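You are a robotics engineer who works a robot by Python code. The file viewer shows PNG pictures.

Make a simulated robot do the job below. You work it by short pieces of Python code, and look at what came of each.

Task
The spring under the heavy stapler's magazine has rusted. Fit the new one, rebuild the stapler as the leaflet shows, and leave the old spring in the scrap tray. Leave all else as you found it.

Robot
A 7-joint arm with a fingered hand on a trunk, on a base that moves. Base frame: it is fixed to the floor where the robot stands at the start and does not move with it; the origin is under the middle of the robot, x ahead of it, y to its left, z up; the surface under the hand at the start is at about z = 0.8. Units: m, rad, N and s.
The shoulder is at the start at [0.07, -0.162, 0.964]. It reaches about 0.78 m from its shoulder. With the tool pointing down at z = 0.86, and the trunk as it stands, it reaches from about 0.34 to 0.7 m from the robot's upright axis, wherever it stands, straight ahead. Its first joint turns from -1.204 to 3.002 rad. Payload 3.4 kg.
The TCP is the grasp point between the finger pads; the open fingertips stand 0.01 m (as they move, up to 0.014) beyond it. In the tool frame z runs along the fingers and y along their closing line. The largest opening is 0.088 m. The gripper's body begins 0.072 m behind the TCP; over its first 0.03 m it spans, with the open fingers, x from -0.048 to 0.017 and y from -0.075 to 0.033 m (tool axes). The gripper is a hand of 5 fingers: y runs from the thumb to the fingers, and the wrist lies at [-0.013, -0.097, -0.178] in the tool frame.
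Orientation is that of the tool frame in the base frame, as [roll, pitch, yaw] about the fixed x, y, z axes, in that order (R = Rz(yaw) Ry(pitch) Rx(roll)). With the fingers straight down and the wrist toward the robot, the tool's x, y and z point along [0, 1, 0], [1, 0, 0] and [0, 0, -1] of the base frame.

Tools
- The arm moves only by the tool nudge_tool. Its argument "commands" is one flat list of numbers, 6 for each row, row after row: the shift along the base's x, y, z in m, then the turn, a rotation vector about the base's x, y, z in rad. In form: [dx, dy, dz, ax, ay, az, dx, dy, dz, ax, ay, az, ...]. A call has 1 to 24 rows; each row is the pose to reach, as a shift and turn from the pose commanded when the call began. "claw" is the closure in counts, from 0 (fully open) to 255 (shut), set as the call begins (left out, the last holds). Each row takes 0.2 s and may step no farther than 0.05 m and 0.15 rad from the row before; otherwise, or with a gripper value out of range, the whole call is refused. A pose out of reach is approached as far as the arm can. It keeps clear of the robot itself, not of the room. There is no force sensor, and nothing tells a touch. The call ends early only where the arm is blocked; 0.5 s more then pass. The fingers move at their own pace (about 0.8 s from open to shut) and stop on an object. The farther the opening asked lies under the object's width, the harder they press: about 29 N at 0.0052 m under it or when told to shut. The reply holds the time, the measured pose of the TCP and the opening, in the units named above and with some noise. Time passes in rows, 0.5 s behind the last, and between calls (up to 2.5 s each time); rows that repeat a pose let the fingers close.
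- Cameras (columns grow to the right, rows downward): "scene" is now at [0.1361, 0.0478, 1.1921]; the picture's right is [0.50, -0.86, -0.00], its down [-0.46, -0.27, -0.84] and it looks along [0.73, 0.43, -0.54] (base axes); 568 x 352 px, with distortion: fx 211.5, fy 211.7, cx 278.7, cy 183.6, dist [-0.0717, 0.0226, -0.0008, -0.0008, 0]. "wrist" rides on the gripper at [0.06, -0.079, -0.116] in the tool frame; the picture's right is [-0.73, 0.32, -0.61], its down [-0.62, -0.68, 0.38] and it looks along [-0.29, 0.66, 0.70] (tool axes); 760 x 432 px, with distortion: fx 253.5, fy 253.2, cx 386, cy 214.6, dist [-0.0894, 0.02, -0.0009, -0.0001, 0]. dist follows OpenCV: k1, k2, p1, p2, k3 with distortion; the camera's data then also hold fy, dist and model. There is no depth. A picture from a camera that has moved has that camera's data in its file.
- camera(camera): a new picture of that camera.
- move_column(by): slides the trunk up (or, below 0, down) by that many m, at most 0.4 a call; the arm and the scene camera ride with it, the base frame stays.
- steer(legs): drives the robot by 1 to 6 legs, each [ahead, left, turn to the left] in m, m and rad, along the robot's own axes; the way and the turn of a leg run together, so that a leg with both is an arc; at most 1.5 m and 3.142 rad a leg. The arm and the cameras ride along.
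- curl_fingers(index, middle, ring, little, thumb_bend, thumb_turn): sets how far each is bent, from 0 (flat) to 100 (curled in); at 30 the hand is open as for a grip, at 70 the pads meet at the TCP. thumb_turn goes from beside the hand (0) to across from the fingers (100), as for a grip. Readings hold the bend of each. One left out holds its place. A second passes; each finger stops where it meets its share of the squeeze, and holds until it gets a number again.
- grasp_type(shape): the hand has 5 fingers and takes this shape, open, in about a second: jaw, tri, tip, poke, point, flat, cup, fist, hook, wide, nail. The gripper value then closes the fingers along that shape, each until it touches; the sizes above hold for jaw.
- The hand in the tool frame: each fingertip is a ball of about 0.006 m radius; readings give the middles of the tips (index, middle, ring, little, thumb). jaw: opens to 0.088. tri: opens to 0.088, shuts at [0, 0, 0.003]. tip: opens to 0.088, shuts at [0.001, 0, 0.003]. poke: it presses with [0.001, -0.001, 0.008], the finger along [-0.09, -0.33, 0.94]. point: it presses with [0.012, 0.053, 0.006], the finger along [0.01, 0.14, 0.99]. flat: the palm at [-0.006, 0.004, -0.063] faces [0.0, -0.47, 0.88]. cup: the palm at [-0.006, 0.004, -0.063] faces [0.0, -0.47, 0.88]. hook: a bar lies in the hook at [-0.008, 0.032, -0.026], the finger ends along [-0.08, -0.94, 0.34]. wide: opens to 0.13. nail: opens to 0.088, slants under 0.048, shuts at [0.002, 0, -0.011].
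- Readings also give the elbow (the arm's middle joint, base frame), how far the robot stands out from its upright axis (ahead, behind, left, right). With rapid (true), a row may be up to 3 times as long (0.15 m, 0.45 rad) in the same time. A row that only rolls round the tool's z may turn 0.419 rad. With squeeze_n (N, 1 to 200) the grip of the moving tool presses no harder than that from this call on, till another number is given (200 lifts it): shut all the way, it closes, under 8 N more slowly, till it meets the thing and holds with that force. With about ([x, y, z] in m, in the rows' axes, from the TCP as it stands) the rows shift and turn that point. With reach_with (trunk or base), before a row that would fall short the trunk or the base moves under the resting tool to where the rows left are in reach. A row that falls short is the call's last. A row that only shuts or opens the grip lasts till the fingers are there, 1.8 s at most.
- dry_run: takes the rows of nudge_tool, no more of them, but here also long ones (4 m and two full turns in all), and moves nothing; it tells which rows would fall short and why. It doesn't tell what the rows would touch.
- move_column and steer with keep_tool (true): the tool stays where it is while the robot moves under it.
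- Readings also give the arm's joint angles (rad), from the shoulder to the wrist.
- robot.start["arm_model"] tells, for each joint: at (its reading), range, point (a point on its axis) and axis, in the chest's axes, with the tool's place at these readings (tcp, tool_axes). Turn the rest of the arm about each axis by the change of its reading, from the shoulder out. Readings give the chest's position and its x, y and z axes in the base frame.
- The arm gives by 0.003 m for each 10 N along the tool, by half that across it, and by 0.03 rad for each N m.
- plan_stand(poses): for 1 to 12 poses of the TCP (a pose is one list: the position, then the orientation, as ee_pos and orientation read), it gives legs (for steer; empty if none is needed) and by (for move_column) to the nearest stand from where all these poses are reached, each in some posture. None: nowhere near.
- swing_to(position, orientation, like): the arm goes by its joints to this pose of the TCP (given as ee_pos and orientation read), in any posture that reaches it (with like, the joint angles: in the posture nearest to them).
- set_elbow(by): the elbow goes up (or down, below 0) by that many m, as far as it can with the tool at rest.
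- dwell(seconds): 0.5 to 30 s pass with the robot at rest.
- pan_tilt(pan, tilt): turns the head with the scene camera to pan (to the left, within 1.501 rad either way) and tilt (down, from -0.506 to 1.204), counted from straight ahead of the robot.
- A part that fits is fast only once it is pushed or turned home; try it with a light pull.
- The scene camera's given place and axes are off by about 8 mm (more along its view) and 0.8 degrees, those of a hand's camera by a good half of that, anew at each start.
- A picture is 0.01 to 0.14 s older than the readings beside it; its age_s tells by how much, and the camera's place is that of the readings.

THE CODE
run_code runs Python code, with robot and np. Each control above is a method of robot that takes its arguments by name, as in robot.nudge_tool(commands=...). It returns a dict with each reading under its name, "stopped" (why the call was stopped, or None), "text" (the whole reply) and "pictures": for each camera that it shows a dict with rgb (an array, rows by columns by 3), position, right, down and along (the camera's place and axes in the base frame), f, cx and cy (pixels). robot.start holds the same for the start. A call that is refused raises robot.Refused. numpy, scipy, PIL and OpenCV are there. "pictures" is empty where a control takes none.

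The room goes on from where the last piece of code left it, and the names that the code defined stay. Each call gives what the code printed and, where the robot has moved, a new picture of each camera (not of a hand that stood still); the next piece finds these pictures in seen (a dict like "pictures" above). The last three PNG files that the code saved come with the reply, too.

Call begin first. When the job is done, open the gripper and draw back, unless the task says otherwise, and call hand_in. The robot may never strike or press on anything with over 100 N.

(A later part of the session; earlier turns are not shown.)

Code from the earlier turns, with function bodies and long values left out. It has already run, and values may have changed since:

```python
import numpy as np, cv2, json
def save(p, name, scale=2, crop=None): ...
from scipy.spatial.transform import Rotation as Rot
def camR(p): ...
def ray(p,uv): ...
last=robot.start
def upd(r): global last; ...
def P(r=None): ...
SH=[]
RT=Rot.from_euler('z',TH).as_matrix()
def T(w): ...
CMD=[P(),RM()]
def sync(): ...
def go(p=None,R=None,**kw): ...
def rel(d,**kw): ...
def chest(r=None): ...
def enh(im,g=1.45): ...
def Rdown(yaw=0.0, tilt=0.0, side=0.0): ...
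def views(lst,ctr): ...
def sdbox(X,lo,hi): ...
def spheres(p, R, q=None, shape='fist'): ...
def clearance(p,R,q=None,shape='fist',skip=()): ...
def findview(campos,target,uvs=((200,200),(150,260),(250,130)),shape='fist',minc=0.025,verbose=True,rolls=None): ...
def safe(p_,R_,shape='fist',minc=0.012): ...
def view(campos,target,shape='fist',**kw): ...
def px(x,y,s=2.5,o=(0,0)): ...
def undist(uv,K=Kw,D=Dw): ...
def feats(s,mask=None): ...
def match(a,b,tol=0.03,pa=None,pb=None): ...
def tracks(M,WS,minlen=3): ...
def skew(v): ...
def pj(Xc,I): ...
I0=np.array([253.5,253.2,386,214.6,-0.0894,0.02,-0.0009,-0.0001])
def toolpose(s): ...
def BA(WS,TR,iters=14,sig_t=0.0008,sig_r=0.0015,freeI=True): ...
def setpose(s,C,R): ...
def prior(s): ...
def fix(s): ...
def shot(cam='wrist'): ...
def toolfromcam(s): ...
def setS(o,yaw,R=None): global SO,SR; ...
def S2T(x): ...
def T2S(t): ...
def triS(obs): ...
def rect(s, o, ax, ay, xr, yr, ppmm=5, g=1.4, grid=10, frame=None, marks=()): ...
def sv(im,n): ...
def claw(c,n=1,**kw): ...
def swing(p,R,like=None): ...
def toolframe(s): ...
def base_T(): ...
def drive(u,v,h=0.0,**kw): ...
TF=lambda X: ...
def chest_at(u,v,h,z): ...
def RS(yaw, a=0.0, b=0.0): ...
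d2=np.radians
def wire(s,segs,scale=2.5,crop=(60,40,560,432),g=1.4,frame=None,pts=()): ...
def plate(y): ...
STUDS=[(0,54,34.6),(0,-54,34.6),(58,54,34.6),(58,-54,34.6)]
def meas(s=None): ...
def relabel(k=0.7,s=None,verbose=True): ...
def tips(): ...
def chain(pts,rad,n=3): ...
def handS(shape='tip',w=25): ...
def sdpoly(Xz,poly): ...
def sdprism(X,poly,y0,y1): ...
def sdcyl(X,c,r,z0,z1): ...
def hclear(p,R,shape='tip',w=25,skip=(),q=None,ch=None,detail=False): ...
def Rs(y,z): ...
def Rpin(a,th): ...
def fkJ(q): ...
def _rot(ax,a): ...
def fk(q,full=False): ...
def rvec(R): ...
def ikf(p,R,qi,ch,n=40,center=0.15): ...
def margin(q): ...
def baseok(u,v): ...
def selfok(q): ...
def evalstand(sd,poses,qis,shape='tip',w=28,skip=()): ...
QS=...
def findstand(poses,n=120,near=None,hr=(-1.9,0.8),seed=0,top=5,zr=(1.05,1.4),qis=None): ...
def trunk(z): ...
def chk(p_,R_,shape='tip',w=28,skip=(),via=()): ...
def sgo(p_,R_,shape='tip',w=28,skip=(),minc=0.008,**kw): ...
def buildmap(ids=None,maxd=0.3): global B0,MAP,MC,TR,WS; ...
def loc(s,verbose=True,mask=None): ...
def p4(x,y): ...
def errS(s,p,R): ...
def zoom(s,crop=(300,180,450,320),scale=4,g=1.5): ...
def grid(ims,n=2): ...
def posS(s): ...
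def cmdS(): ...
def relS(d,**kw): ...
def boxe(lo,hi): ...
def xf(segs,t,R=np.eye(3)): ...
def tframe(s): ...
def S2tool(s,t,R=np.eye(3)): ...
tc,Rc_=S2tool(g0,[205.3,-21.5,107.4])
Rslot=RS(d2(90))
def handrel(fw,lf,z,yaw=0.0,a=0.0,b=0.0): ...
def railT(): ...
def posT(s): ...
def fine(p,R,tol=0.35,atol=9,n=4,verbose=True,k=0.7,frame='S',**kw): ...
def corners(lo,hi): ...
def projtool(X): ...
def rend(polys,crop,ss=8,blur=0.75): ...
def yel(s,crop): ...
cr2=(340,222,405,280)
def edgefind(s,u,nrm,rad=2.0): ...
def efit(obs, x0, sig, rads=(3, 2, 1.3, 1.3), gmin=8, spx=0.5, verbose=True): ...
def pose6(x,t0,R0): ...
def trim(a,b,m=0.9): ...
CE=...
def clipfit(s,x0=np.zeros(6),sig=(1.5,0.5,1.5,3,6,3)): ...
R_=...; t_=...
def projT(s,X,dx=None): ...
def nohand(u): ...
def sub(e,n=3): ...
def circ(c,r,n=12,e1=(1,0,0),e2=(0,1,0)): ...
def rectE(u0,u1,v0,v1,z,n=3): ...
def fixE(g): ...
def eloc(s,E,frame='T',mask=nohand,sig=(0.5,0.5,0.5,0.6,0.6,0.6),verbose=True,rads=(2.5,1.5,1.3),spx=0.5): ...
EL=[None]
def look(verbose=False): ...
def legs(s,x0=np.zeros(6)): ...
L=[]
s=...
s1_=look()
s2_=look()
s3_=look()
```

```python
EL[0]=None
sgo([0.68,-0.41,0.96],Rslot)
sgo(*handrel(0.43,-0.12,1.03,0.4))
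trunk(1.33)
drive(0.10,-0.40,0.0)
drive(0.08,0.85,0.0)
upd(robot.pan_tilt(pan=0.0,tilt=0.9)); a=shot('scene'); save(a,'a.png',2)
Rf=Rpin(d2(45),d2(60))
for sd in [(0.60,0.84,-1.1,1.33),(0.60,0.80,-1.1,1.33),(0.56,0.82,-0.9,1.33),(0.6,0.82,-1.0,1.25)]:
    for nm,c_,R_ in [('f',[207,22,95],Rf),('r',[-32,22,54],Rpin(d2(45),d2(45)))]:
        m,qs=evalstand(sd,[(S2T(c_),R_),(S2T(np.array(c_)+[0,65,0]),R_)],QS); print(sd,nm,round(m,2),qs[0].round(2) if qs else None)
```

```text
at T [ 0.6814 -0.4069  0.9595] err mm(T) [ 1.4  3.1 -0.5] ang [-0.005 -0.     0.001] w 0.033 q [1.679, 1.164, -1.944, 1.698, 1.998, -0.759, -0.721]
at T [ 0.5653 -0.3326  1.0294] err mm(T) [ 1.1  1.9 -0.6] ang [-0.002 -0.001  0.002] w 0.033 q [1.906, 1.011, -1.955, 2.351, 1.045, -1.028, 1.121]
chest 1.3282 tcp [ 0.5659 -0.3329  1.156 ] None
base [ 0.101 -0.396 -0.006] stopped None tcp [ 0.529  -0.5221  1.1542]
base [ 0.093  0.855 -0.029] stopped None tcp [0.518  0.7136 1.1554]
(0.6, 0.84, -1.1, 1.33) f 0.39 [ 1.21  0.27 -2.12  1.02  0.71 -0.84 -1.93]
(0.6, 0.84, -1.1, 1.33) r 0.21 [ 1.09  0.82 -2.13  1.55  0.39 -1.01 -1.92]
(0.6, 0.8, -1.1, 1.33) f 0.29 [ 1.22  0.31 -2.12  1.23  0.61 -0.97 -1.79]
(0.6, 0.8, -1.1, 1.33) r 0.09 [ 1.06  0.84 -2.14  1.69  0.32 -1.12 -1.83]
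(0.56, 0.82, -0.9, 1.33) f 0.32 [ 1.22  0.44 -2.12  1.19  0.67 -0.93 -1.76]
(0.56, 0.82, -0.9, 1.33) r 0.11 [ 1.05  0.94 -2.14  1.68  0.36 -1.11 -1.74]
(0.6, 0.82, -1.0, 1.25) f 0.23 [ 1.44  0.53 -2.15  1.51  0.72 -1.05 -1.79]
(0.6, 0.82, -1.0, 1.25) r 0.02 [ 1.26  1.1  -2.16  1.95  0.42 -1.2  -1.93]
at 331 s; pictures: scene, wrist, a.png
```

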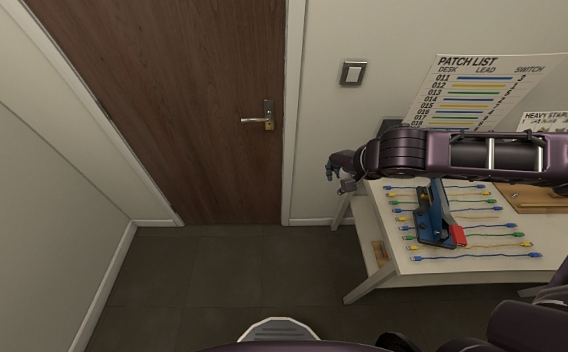

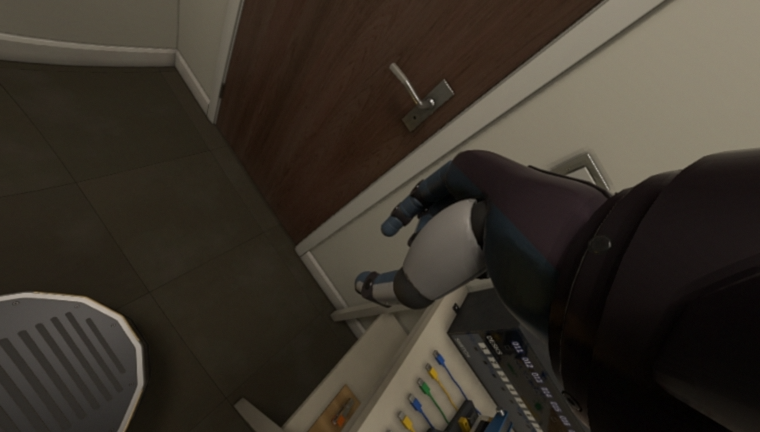

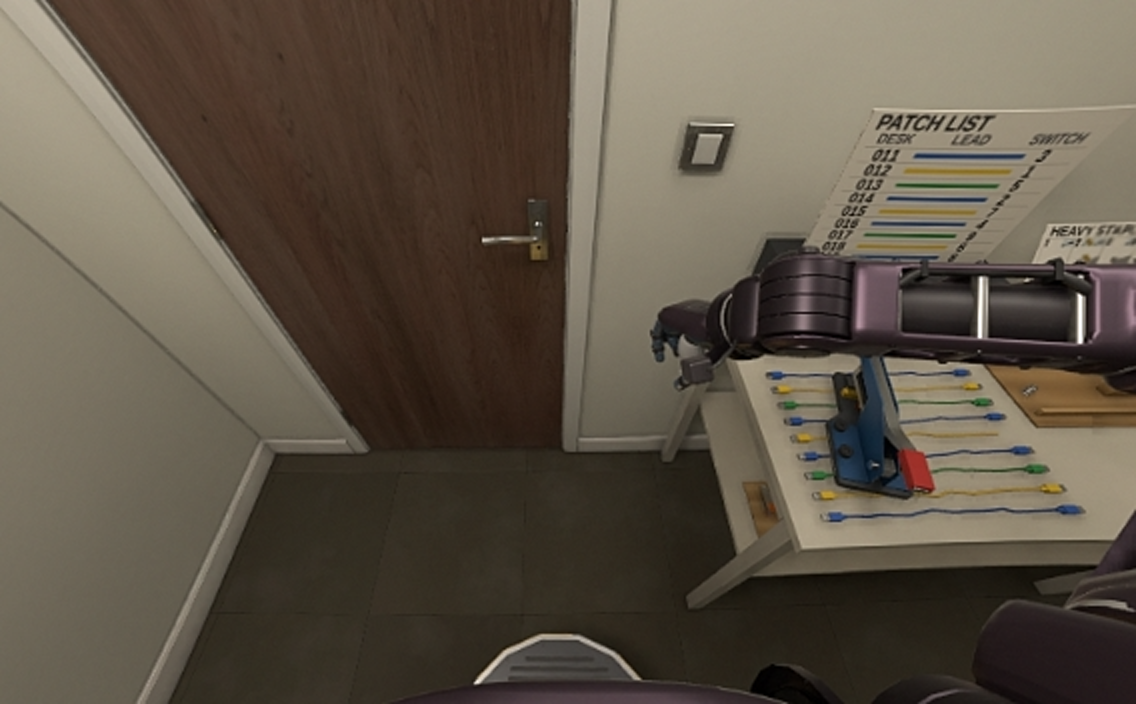

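```python
def as_if(sd,p,R):
    # pose that is to the robot now as (p,R) would be at stand sd
    u,v,h=base_T(); Rz=Rot.from_euler('z',h-sd[2]).as_matrix()
    return np.array([u,v,0])+Rz@(np.array(p)-[sd[0],sd[1],0]),Rz@R
SDF=(0.60,0.84,-1.1)
p_,R_=as_if(SDF,S2T([170,110,290]),Rf); print(p_)
q,e=ikf(p_,R_,np.array([1.5,0.4,-2.0,1.3,0.7,-0.9,-1.9]),chest()); print(q,e)
swing(p_,R_,q)
r=upd(robot.steer(legs=[[0,0,float(SDF[2]-base_T()[2])]])); sync()
drive(*SDF); print(T2S(T(P())))
upd(robot.pan_tilt(pan=0.0,tilt=0.85))
```

```text
[0.6342 0.7264 1.09  ]
[ 1.8619  0.371  -2.3086  1.9506  0.9615 -1.1946 -1.5671] 1.9318875512306783e-07
swung [0.6349 0.7272 1.0896] [ 0.6451  0.8559 -0.4   ] [1.869, 0.368, -2.307, 1.957, 0.97, -1.197, -1.564] elbow [0.4412 0.5821 1.3918]
base [ 0.596  0.831 -1.101] stopped None tcp [0.7504 0.2958 1.0898]
[175.007 103.457 289.8  ]
at 342 s; pictures: scene, wrist
```

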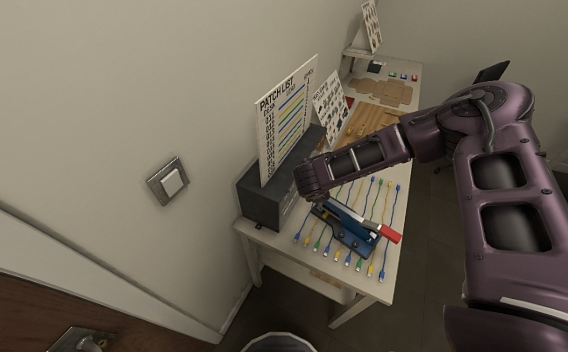

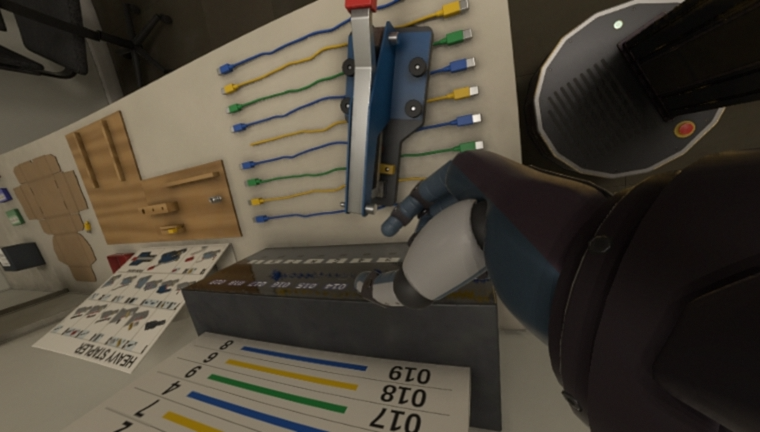

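```python
VL=[shot()]
for c_,R_ in [([180,80,200],Rf),([190,70,140],Rf),([110,80,150],Rf),([20,90,170],Rf),([10,90,110],Rpin(d2(50),d2(60))),([120,90,100],Rpin(d2(65),d2(60))),([195,80,100],Rpin(d2(65),d2(70))),([205,70,95],Rf)]:
    try: sgo(S2T(c_),R_,hold=1,quiet=True); VL.append(shot()); print(c_,VL[-1]['id'],last['joint angles'],T(last['elbow']))
    except RuntimeError as e: print(c_,str(e)[:300])
for s,n in zip([VL[2],VL[-3],VL[-1]],'abc'): sv(wire(s,[plate(14.6)],2.5,(0,0,520,432),pts=STUDS),n)
```

```text
[180, 80, 200] 120 [1.623, 0.387, -2.285, 1.761, 0.78, -1.147, -1.602] [0.5306 0.3883 1.3096]
[190, 70, 140] 121 [1.403, 0.368, -2.187, 1.538, 0.667, -1.105, -1.682] [0.537  0.3961 1.2505]
[110, 80, 150] 122 [1.436, 0.585, -2.25, 1.864, 0.51, -1.199, -1.571] [0.4674 0.3924 1.2589]
[20, 90, 170] 123 [1.471, 0.862, -2.327, 2.175, 0.337, -1.286, -1.557] [0.3858 0.405  1.275 ]
[10, 90, 110] 124 [1.272, 0.763, -2.313, 1.986, 0.229, -1.302, -1.421] [0.4069 0.4069 1.2293]
[120, 90, 100] 125 [1.274, 0.274, -2.299, 1.529, 0.599, -1.414, -1.265] [0.5585 0.4126 1.2056]
[195, 80, 100] 126 [1.227, 0.159, -2.217, 1.274, 0.553, -1.271, -1.26] [0.5891 0.4284 1.1929]
[205, 70, 95] 127 [1.285, 0.279, -2.178, 1.332, 0.642, -1.03, -1.709] [0.5553 0.4126 1.213 ]
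at 352 s; pictures: scene, wrist, a.png, b.png, c.png
```

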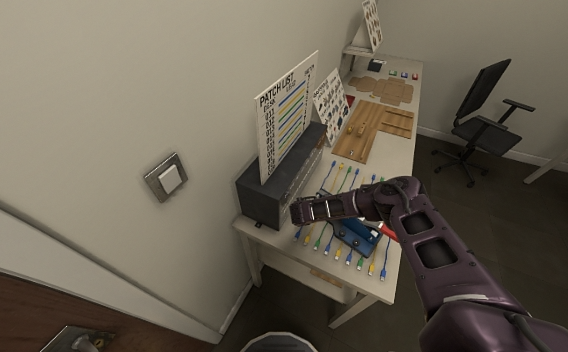

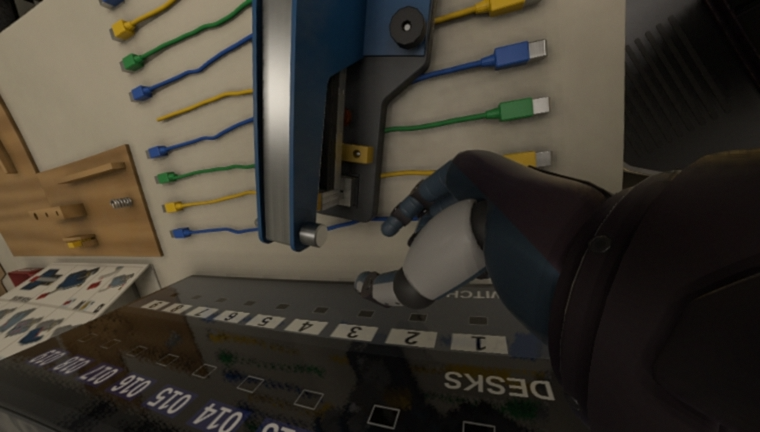

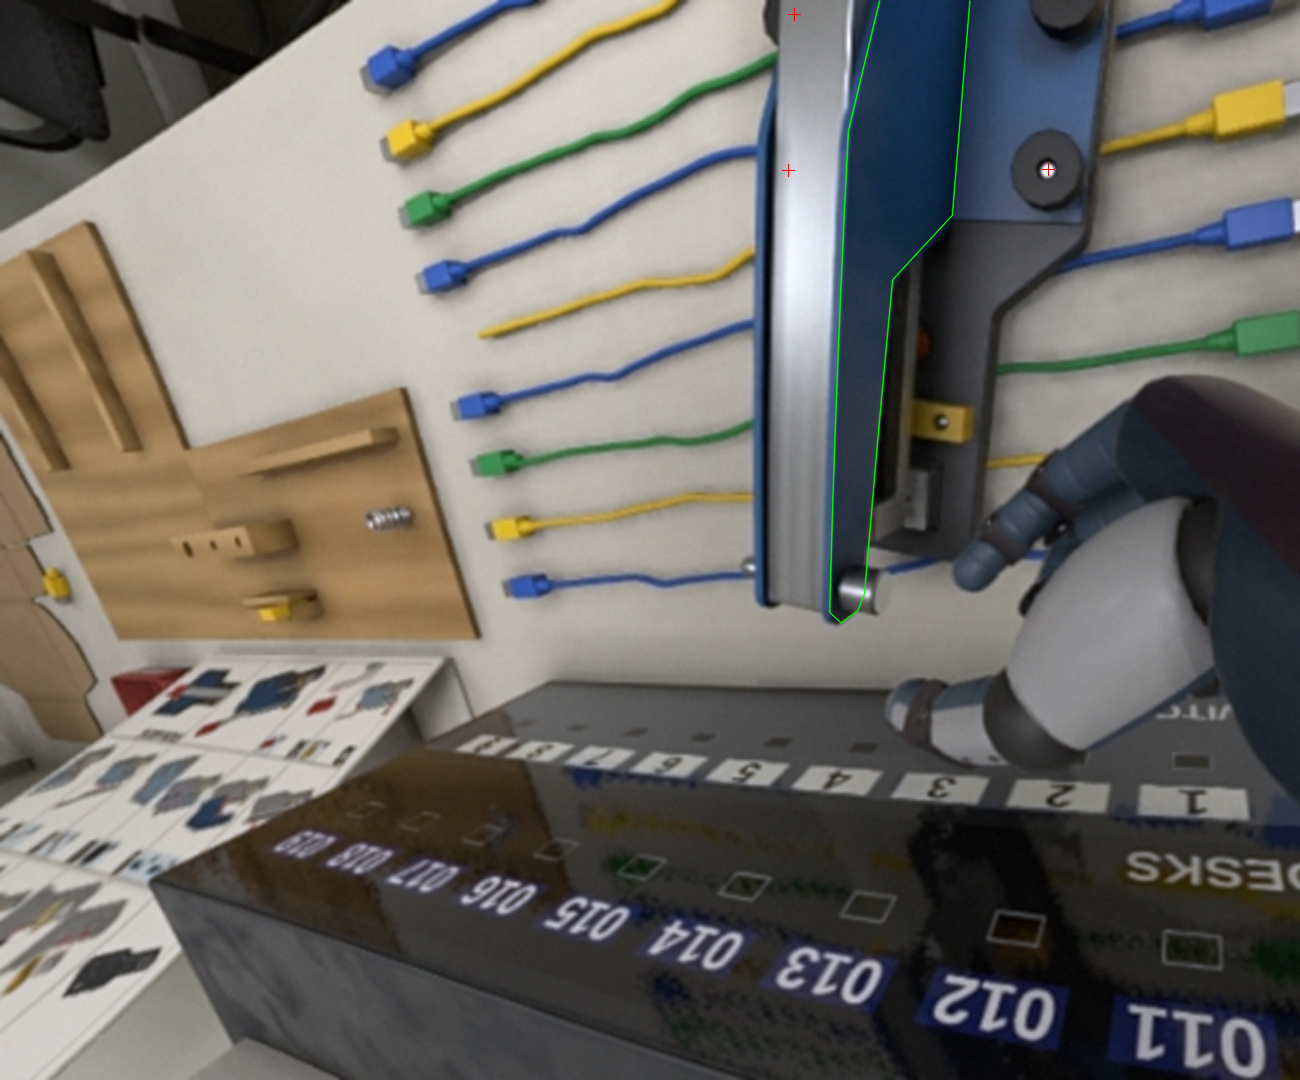

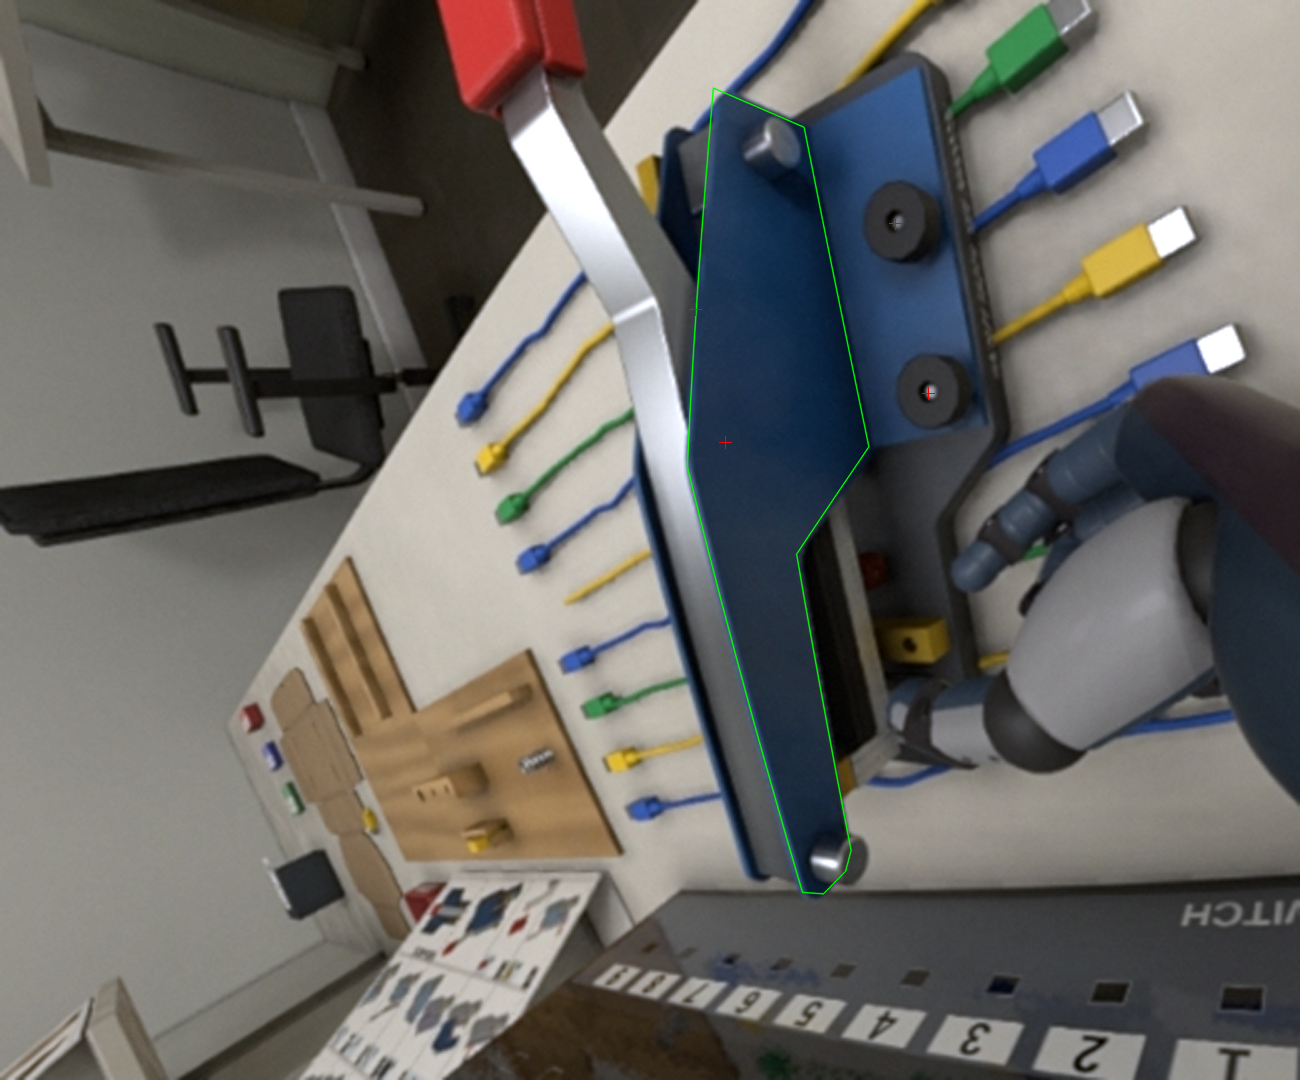

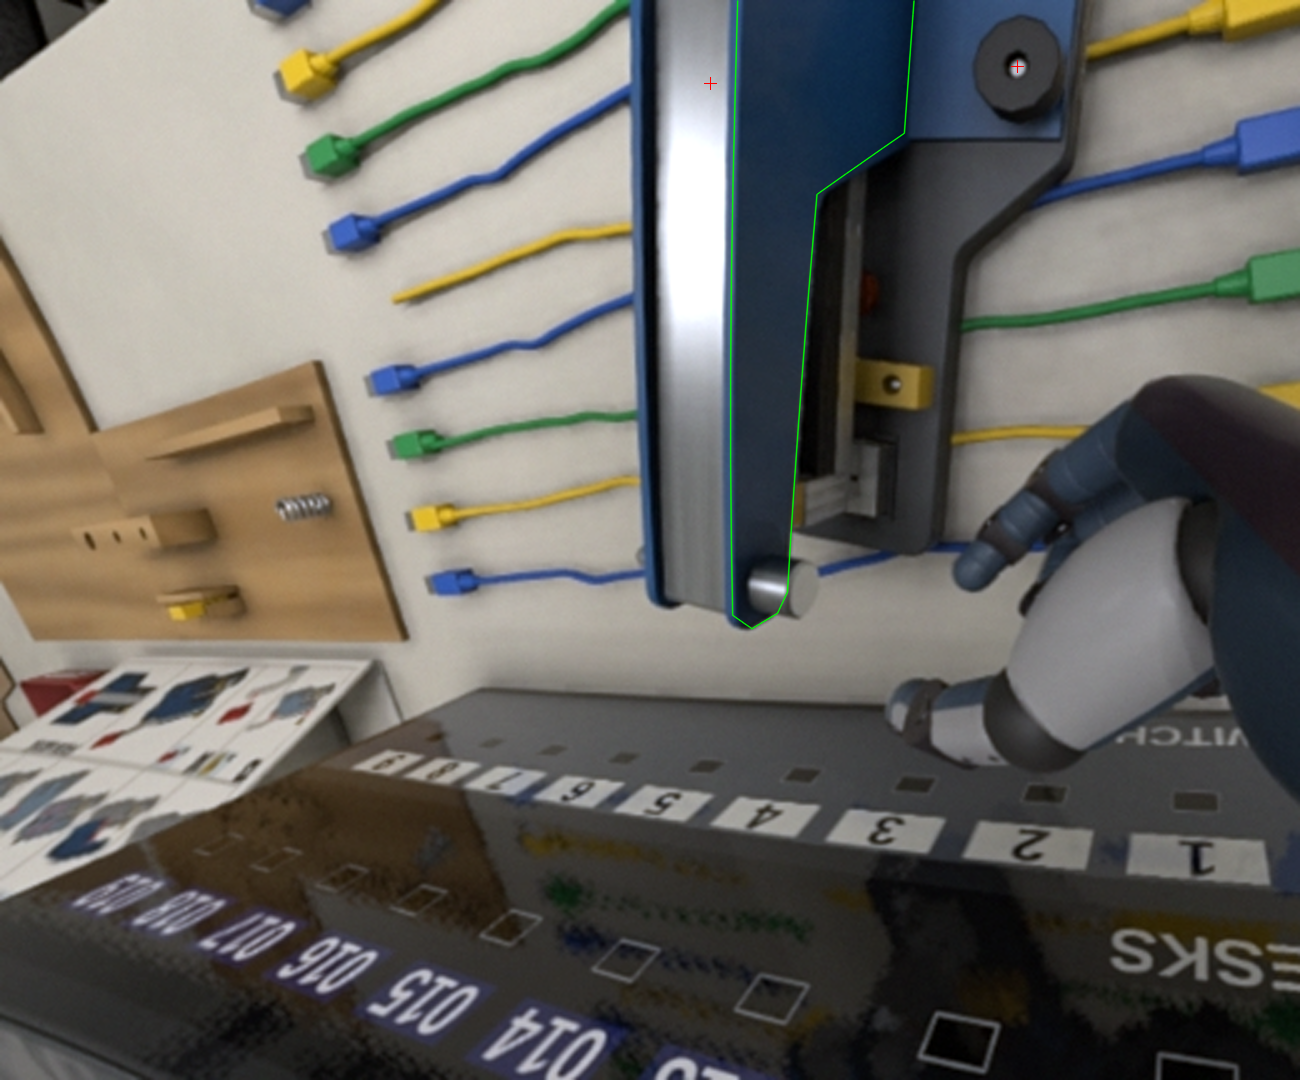

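```python
keep={72,76,85,86,92,98,117}
for s in SH[72:119]:
    if s['id'] not in keep: s['nomap']=True
for s in VL: loc(s,False)
buildmap()
def cylE(c0,c1,r,C,caps=(0,1),sides=True,trimr=0.8,nc=14):
    # edges of a cylinder c0->c1 seen from C (same frame): two silhouettes; full cap circle if it faces C, else the near... far half hidden
    c0=np.array(c0,float);c1=np.array(c1,float);ax=c1-c0;L=np.linalg.norm(ax);ax/=L
    d=C-c0; d=d-ax*(d@ax); D=np.linalg.norm(d); e1=d/D; e2=np.cross(ax,e1); ph=np.arccos(min(r/D,1)); E=[]
    if sides:
        for sg in(1,-1):
            o=r*(np.cos(ph)*e1+sg*np.sin(ph)*e2); E.append([c0+o+ax*trimr,c1+o-ax*trimr])
    for k in caps:
        c=(c0,c1)[k]; facing=((C-c)@ax)*(1 if k else -1)>0
        a=np.linspace(-np.pi,np.pi,nc+1) if facing else np.linspace(-ph*0.9,ph*0.9,nc+1)
        Pp=c+r*1.008*(np.cos(a)[:,None]*e1+np.sin(a)[:,None]*e2); E+=[[Pp[i],Pp[i+1]] for i in range(nc)]
    return np.array(E)
def projS(s,X): return pj((S2T(np.array(X).reshape(-1,3))@RT.T-s['position'])@camR(s),I0)
def camS(s): return T2S(T(s['position']))
def headfit(ids,x0):
    def mk(s): return lambda g: projS(s,cylE([g[0],15.5,g[1]],[g[0],g[2],g[1]],g[3],camS(s),caps=(1,))).reshape(-1,2,2)
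    g=efit([(SH[i],mk(SH[i]),nohand) for i in ids],x0,[1.5,1.5,1.5,0.5],rads=(3,2,1.3,1.3))
    ims=[]
    for i in ids:
        u=projS(SH[i],[g[0],20,g[1]])[0].astype(int); c_=(max(u[0]-30,0),max(u[1]-30,0)); c_=c_+(c_[0]+60,c_[1]+60)
        ims.append(wire(SH[i],list(cylE([g[0],15.5,g[1]],[g[0],g[2],g[1]],g[3],camS(SH[i]),caps=(1,))),6,c_,1.7))
    return g,ims
FH,ims=headfit([121,122,125,126,127,69,70,71],[205.2,95.3,26.5,7.5]); sv(grid(ims,4),'a')
print('rear pin guess',T2S(T(ray(SH[125],px(783,143))[0])),[projS(SH[i],[-32,26.5,54])[0] for i in (119,123,124,125)])
RH,ims=headfit([119,123,124,125],[-32,54,26.5,7.5]); sv(grid(ims,4),'b')
```

```text
map 74 shots 2436 pts 12109 obs, median 0.21173234652286577 prior res [0.79 0.7  0.76 0.7  0.68 0.78]
fit [204.49  94.94  26.99   7.87] sd [0.09 0.15 0.09 0.06] n 202 med 0.22
rear pin guess [ 74.1189 171.9283 225.523 ] [array([396.9562,  37.9004]), array([364.7843, 152.0337]), array([336.4876, 170.3116]), array([310.9795,  56.5062])]
fit [-32.69  51.82  26.52   8.16] sd [0.12 0.31 0.23 0.09] n 108 med 0.29
at 352 s; pictures: a.png, b.png
```

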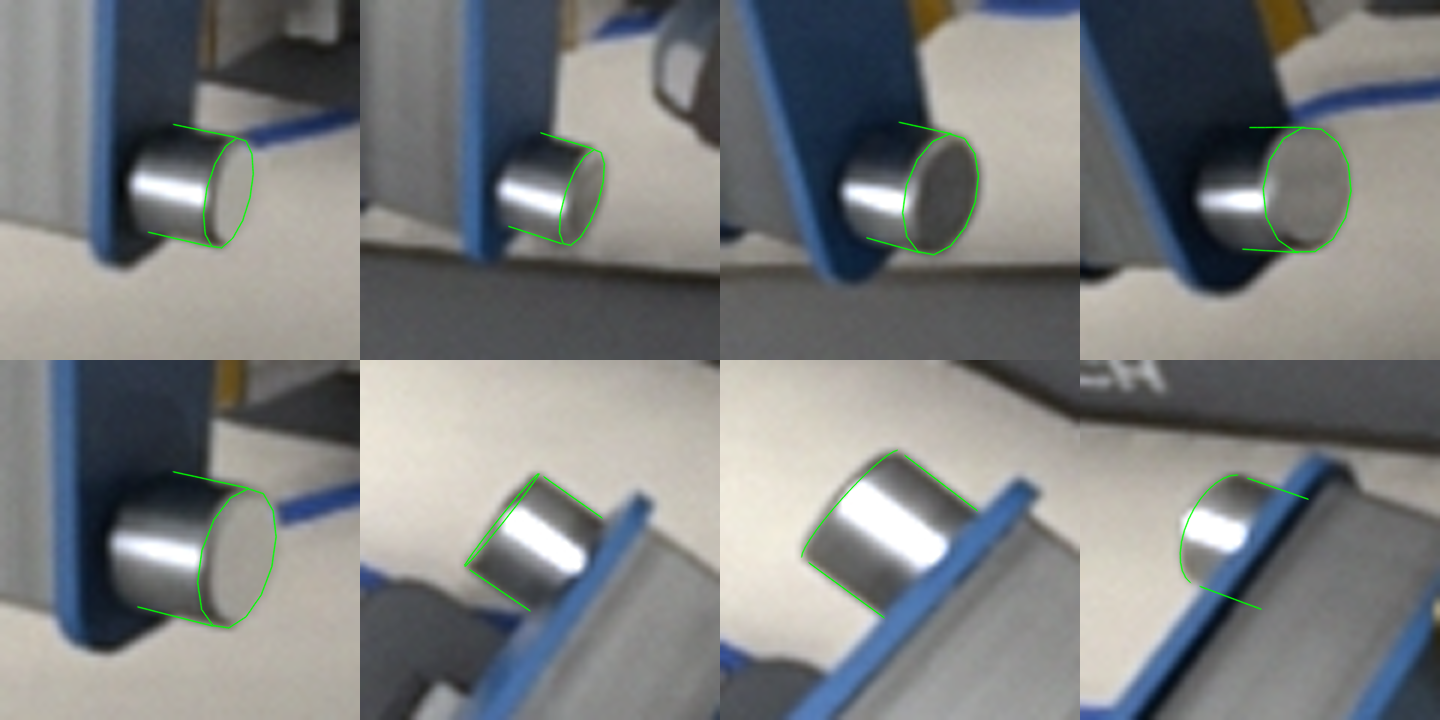

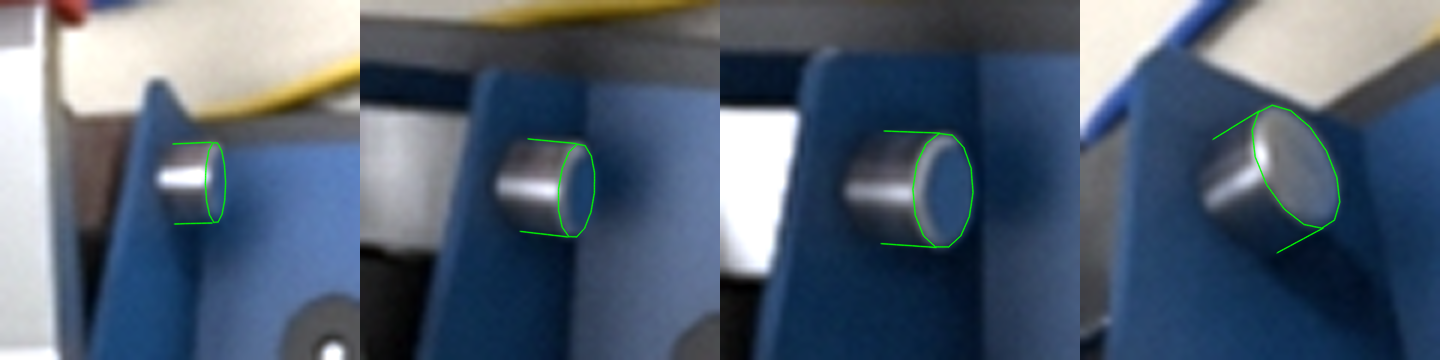

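```python
def tcp_for(c_,R_,dz=3.0): return S2T(c_)-R_@[0,0,dz/1000]
claw(170,3); tips()
pf=tcp_for([204.5,22.0,94.9],Rf)
s=fine(pf+SR@[0,0.02,0],Rf,n=2,step=0.015)
s=fine(pf,Rf,n=4,step=0.008); pre=s
claw(255,5,squeeze_n=20); tips(); g0=look(); print(posS(g0),T2S(pf))
FP={'pre':pre,'g0':g0}
sv(grid([zoom(x_,(300,190,440,320),5,1.7) for x_ in (pre,g0)]),'a')
```

```text
w 0.0273 tips [[0.1, 21.1, 3.4], [-6.9, -3.1, -39.4], [-21.0, -5.5, -45.5], [-30.7, -6.6, -51.9], [0.6, -22.2, 3.1]]
 fine 128 n 137 errS [0.27 0.96 0.44] [-0.3 -1.   1.1]
 fine 129 n 140 errS [-0.52 -0.31 -0.1 ] [-0.4 -1.   0.8]
 fine 130 n 119 errS [-0.92 -0.75  0.32] [ 0.4 -0.9  0.8]
 fine 131 n 108 errS [-0.01  0.58 -0.46] [-0.  -1.2  1.5]
 fine 132 n 118 errS [-0.03 -0.76 -0.36] [ 0.3 -0.9  1.2]
 fine 133 n 133 errS [-0.57 -0.01  0.08] [-0.5 -1.   0.8]
w 0.0062 tips [[1.0, 9.3, 4.5], [-7.4, -3.2, -48.7], [-21.0, -5.7, -52.9], [-29.7, -6.2, -58.7], [-0.4, -12.1, 1.6]]
[202.1488  24.1924  95.7644] [202.6629  24.1213  95.9607]
at 359 s; pictures: scene, wrist, a.png
```

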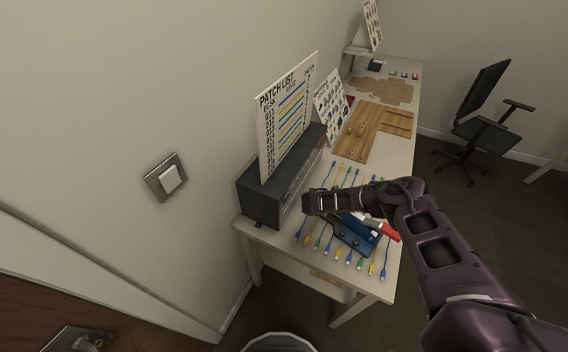

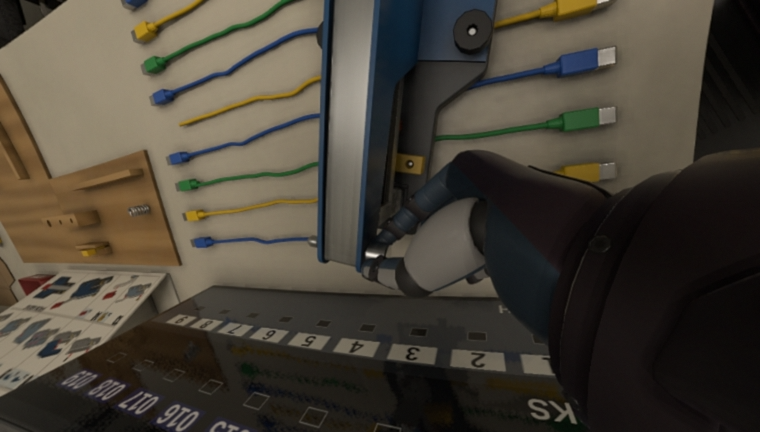

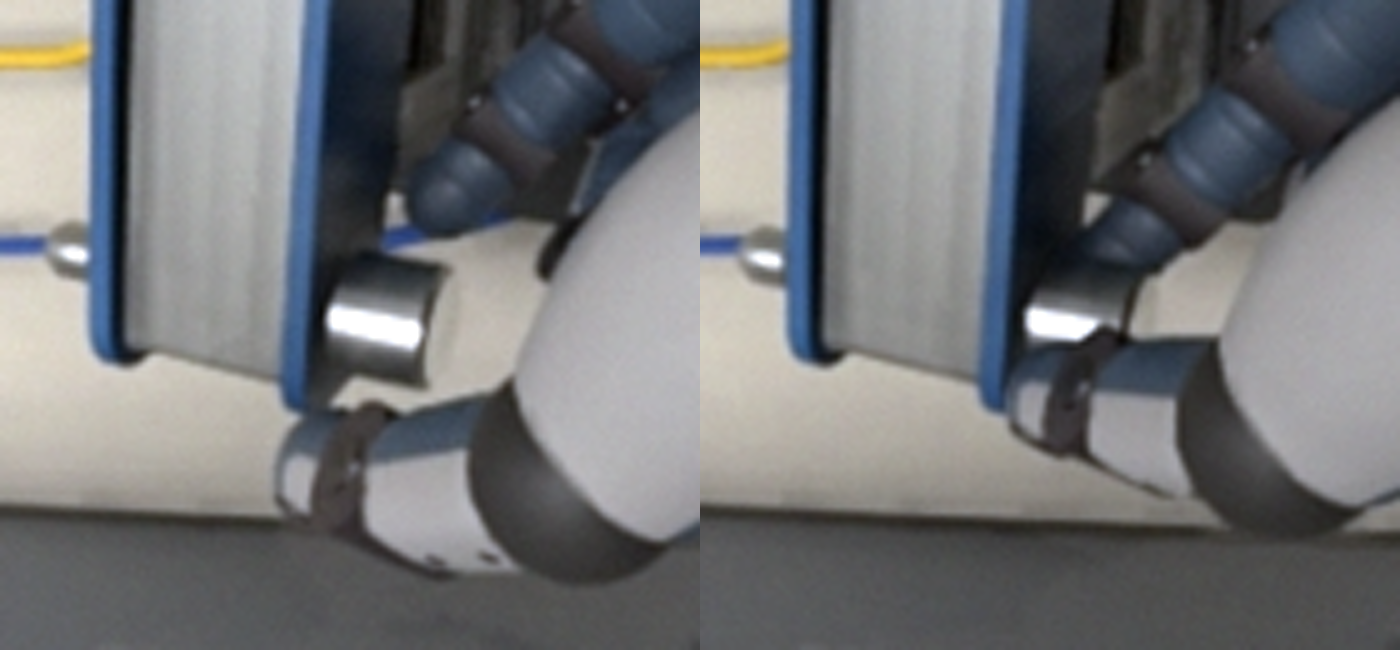

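```python
L=[]
for d_ in (2,2,3,8):
    relS([0,d_,0],step=0.002,hold=1,quiet=True); s=look(); L.append(s); print(posS(s).round(1),cmdS().round(1),last['grip_width'],np.array(last['fingertips'])[[0,4]]*1000)
sv(grid([zoom(x_,(280,190,440,310),4,1.7) for x_ in L]),'a')
```

```text
[201.8  26.   95.9] [202.7  26.1  96. ] 0.0062 [[  1.    9.3   4.5]
 [ -0.4 -12.1   1.6]]
[201.8  28.4  96.2] [202.7  28.1  96. ] 0.0062 [[  1.    9.3   4.5]
 [ -0.4 -12.1   1.6]]
[202.6  30.6  96.3] [202.7  31.1  96. ] 0.0062 [[  1.    9.3   4.5]
 [ -0.4 -12.1   1.6]]
[202.2  38.5  96.5] [202.7  39.1  96. ] 0.006 [[  0.9   8.5   4.1]
 [  0.1 -11.7   1.9]]
at 362 s; pictures: scene, wrist, a.png
```

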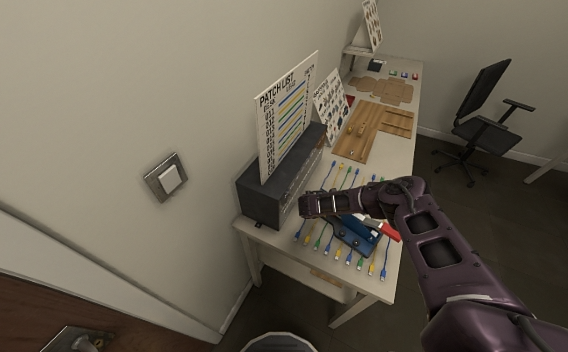

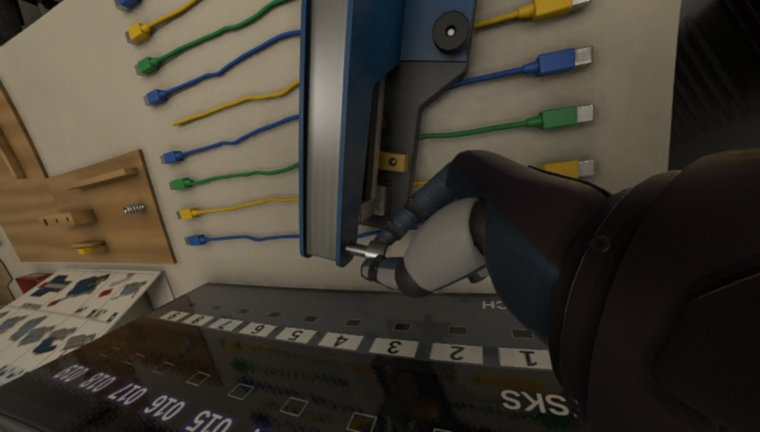

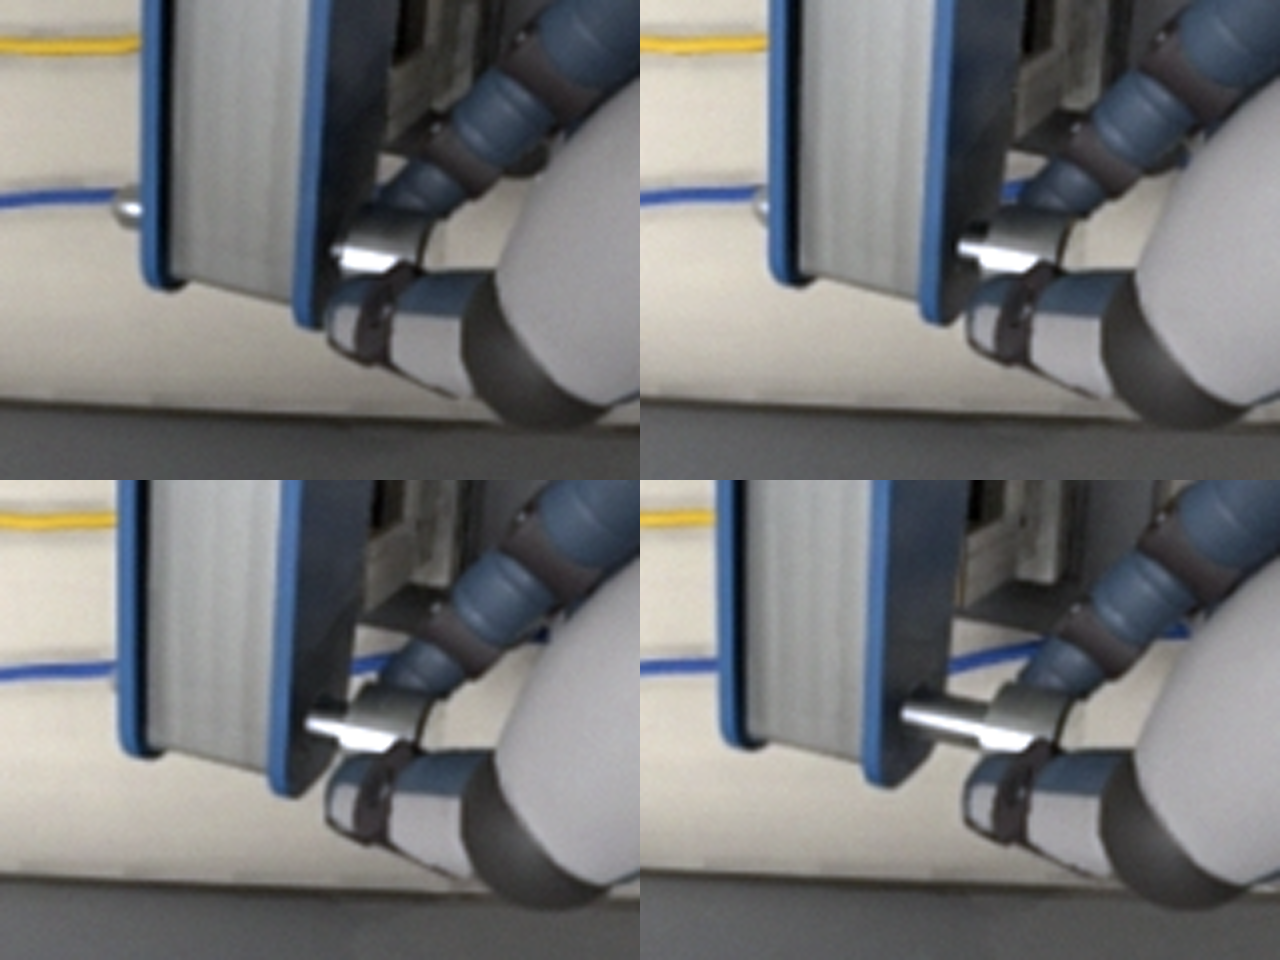

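```python
FP['mid']=L[-1]; L=[]
for d_ in (12,10,7,12):
    relS([0,d_,0],step=0.003,hold=1,quiet=True); s=look(); L.append(s); print(posS(s).round(1),cmdS().round(1),last['grip_width'],(np.array(last['fingertips'])[[0,4]]*1000).tolist())
sv(grid([zoom(x_,(240,190,420,310),4,1.7) for x_ in L]),'a'); FP['out']=L
```

```text
[202.2  51.7  96.7] [202.7  51.1  96. ] 0.006 [[0.9, 8.5, 4.1000000000000005], [0.1, -11.700000000000001, 1.9]]
[202.   59.8  96.1] [202.7  61.1  96. ] 0.006 [[0.9, 8.5, 4.1000000000000005], [0.1, -11.5, 1.7]]
[203.   67.7  96.4] [202.7  68.1  96. ] 0.006 [[0.9, 8.5, 4.1000000000000005], [0.1, -11.5, 1.7]]
[202.   80.   95.9] [202.7  80.1  96. ] 0.006 [[0.9, 8.5, 4.1000000000000005], [0.1, -11.5, 1.7]]
at 367 s; pictures: scene, wrist, a.png
```

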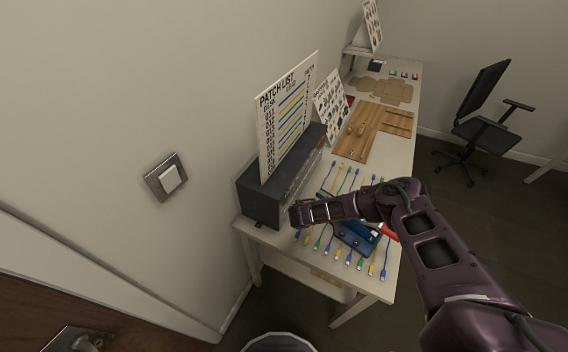

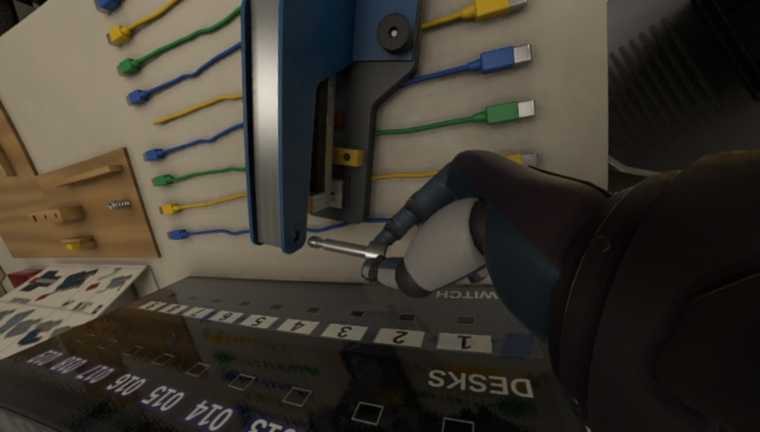

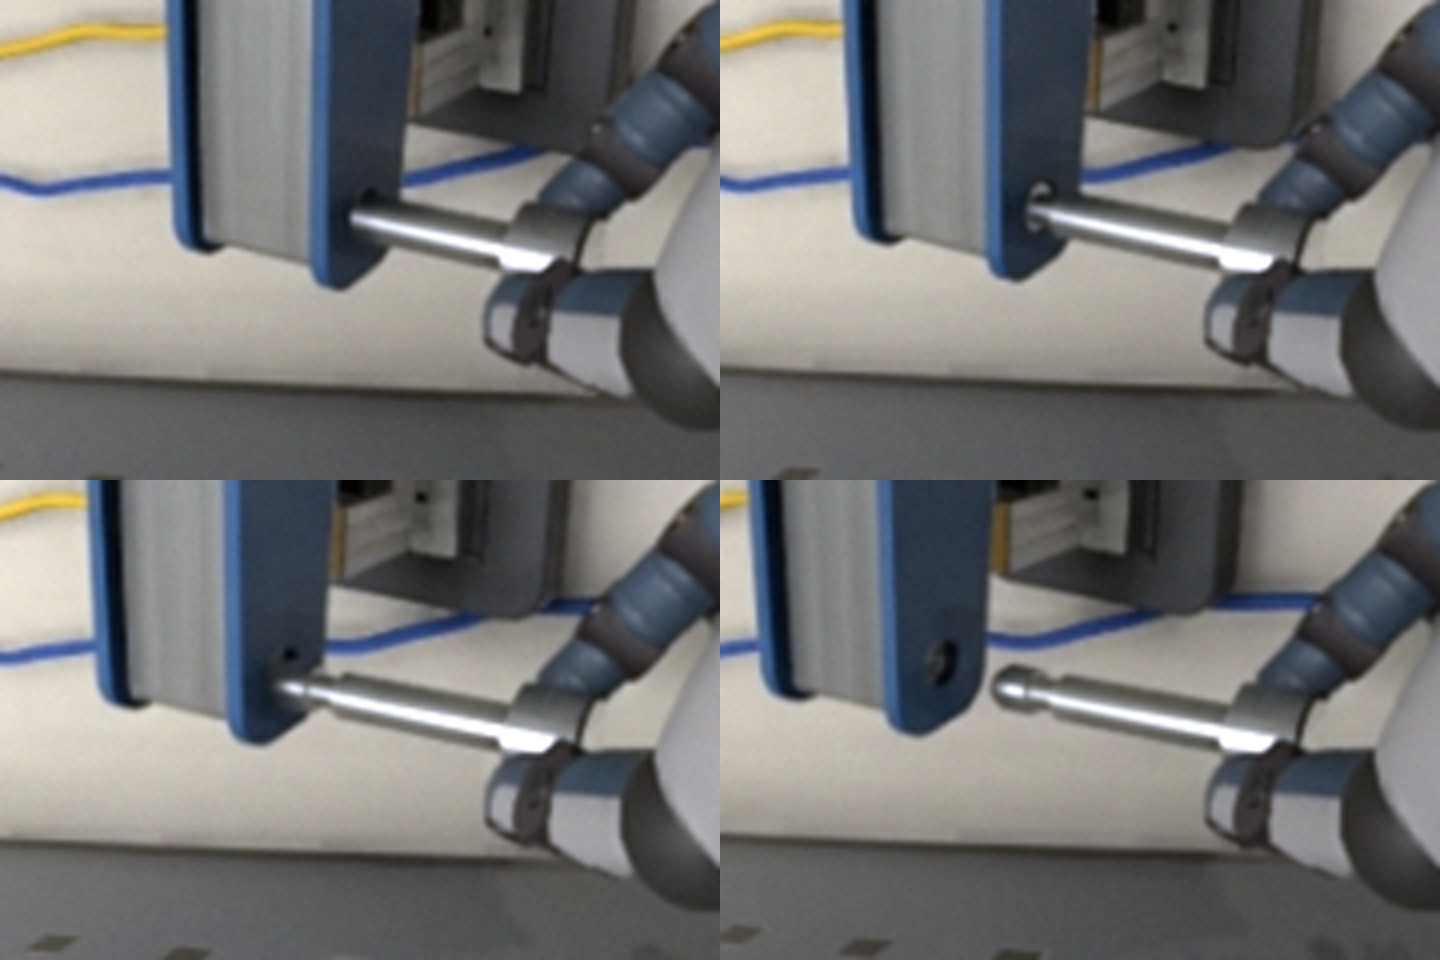

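```python
s=FP['out'][-1]
tp0,Rp0=S2tool(FP['g0'],[204.5,15.0,94.9]); print(tp0,Rp0)
o_,_=T2S(T(toolfromcam(s)[0]+toolfromcam(s)[1]@tp0/1000)),0; print('pin origin now',o_)
Cs=camS(s); d_=Cs-o_; d_[1]=0; d_/=np.linalg.norm(d_); up=np.cross([0,-1,0],d_)
sv(rect(s,o_,[0,-1,0],up,(-18,50),(-14,14),18,grid=2,g=1.3),'a')
ims=[rect(x_,[0,14.6,0],[1,0,0],[0,0,1],(190,220),(80,110),18,grid=2,g=2.2) for x_ in (s,)]
sv(ims[0],'b')
```

```text
[ 4.7667 -0.4231  8.2386] [[-0.6118 -0.7082  0.3523]
 [-0.4989 -0.0001 -0.8666]
 [ 0.6138 -0.706  -0.3533]]
pin origin now [204.3305  70.8114  95.0592]
at 367 s; pictures: a.png, b.png
```

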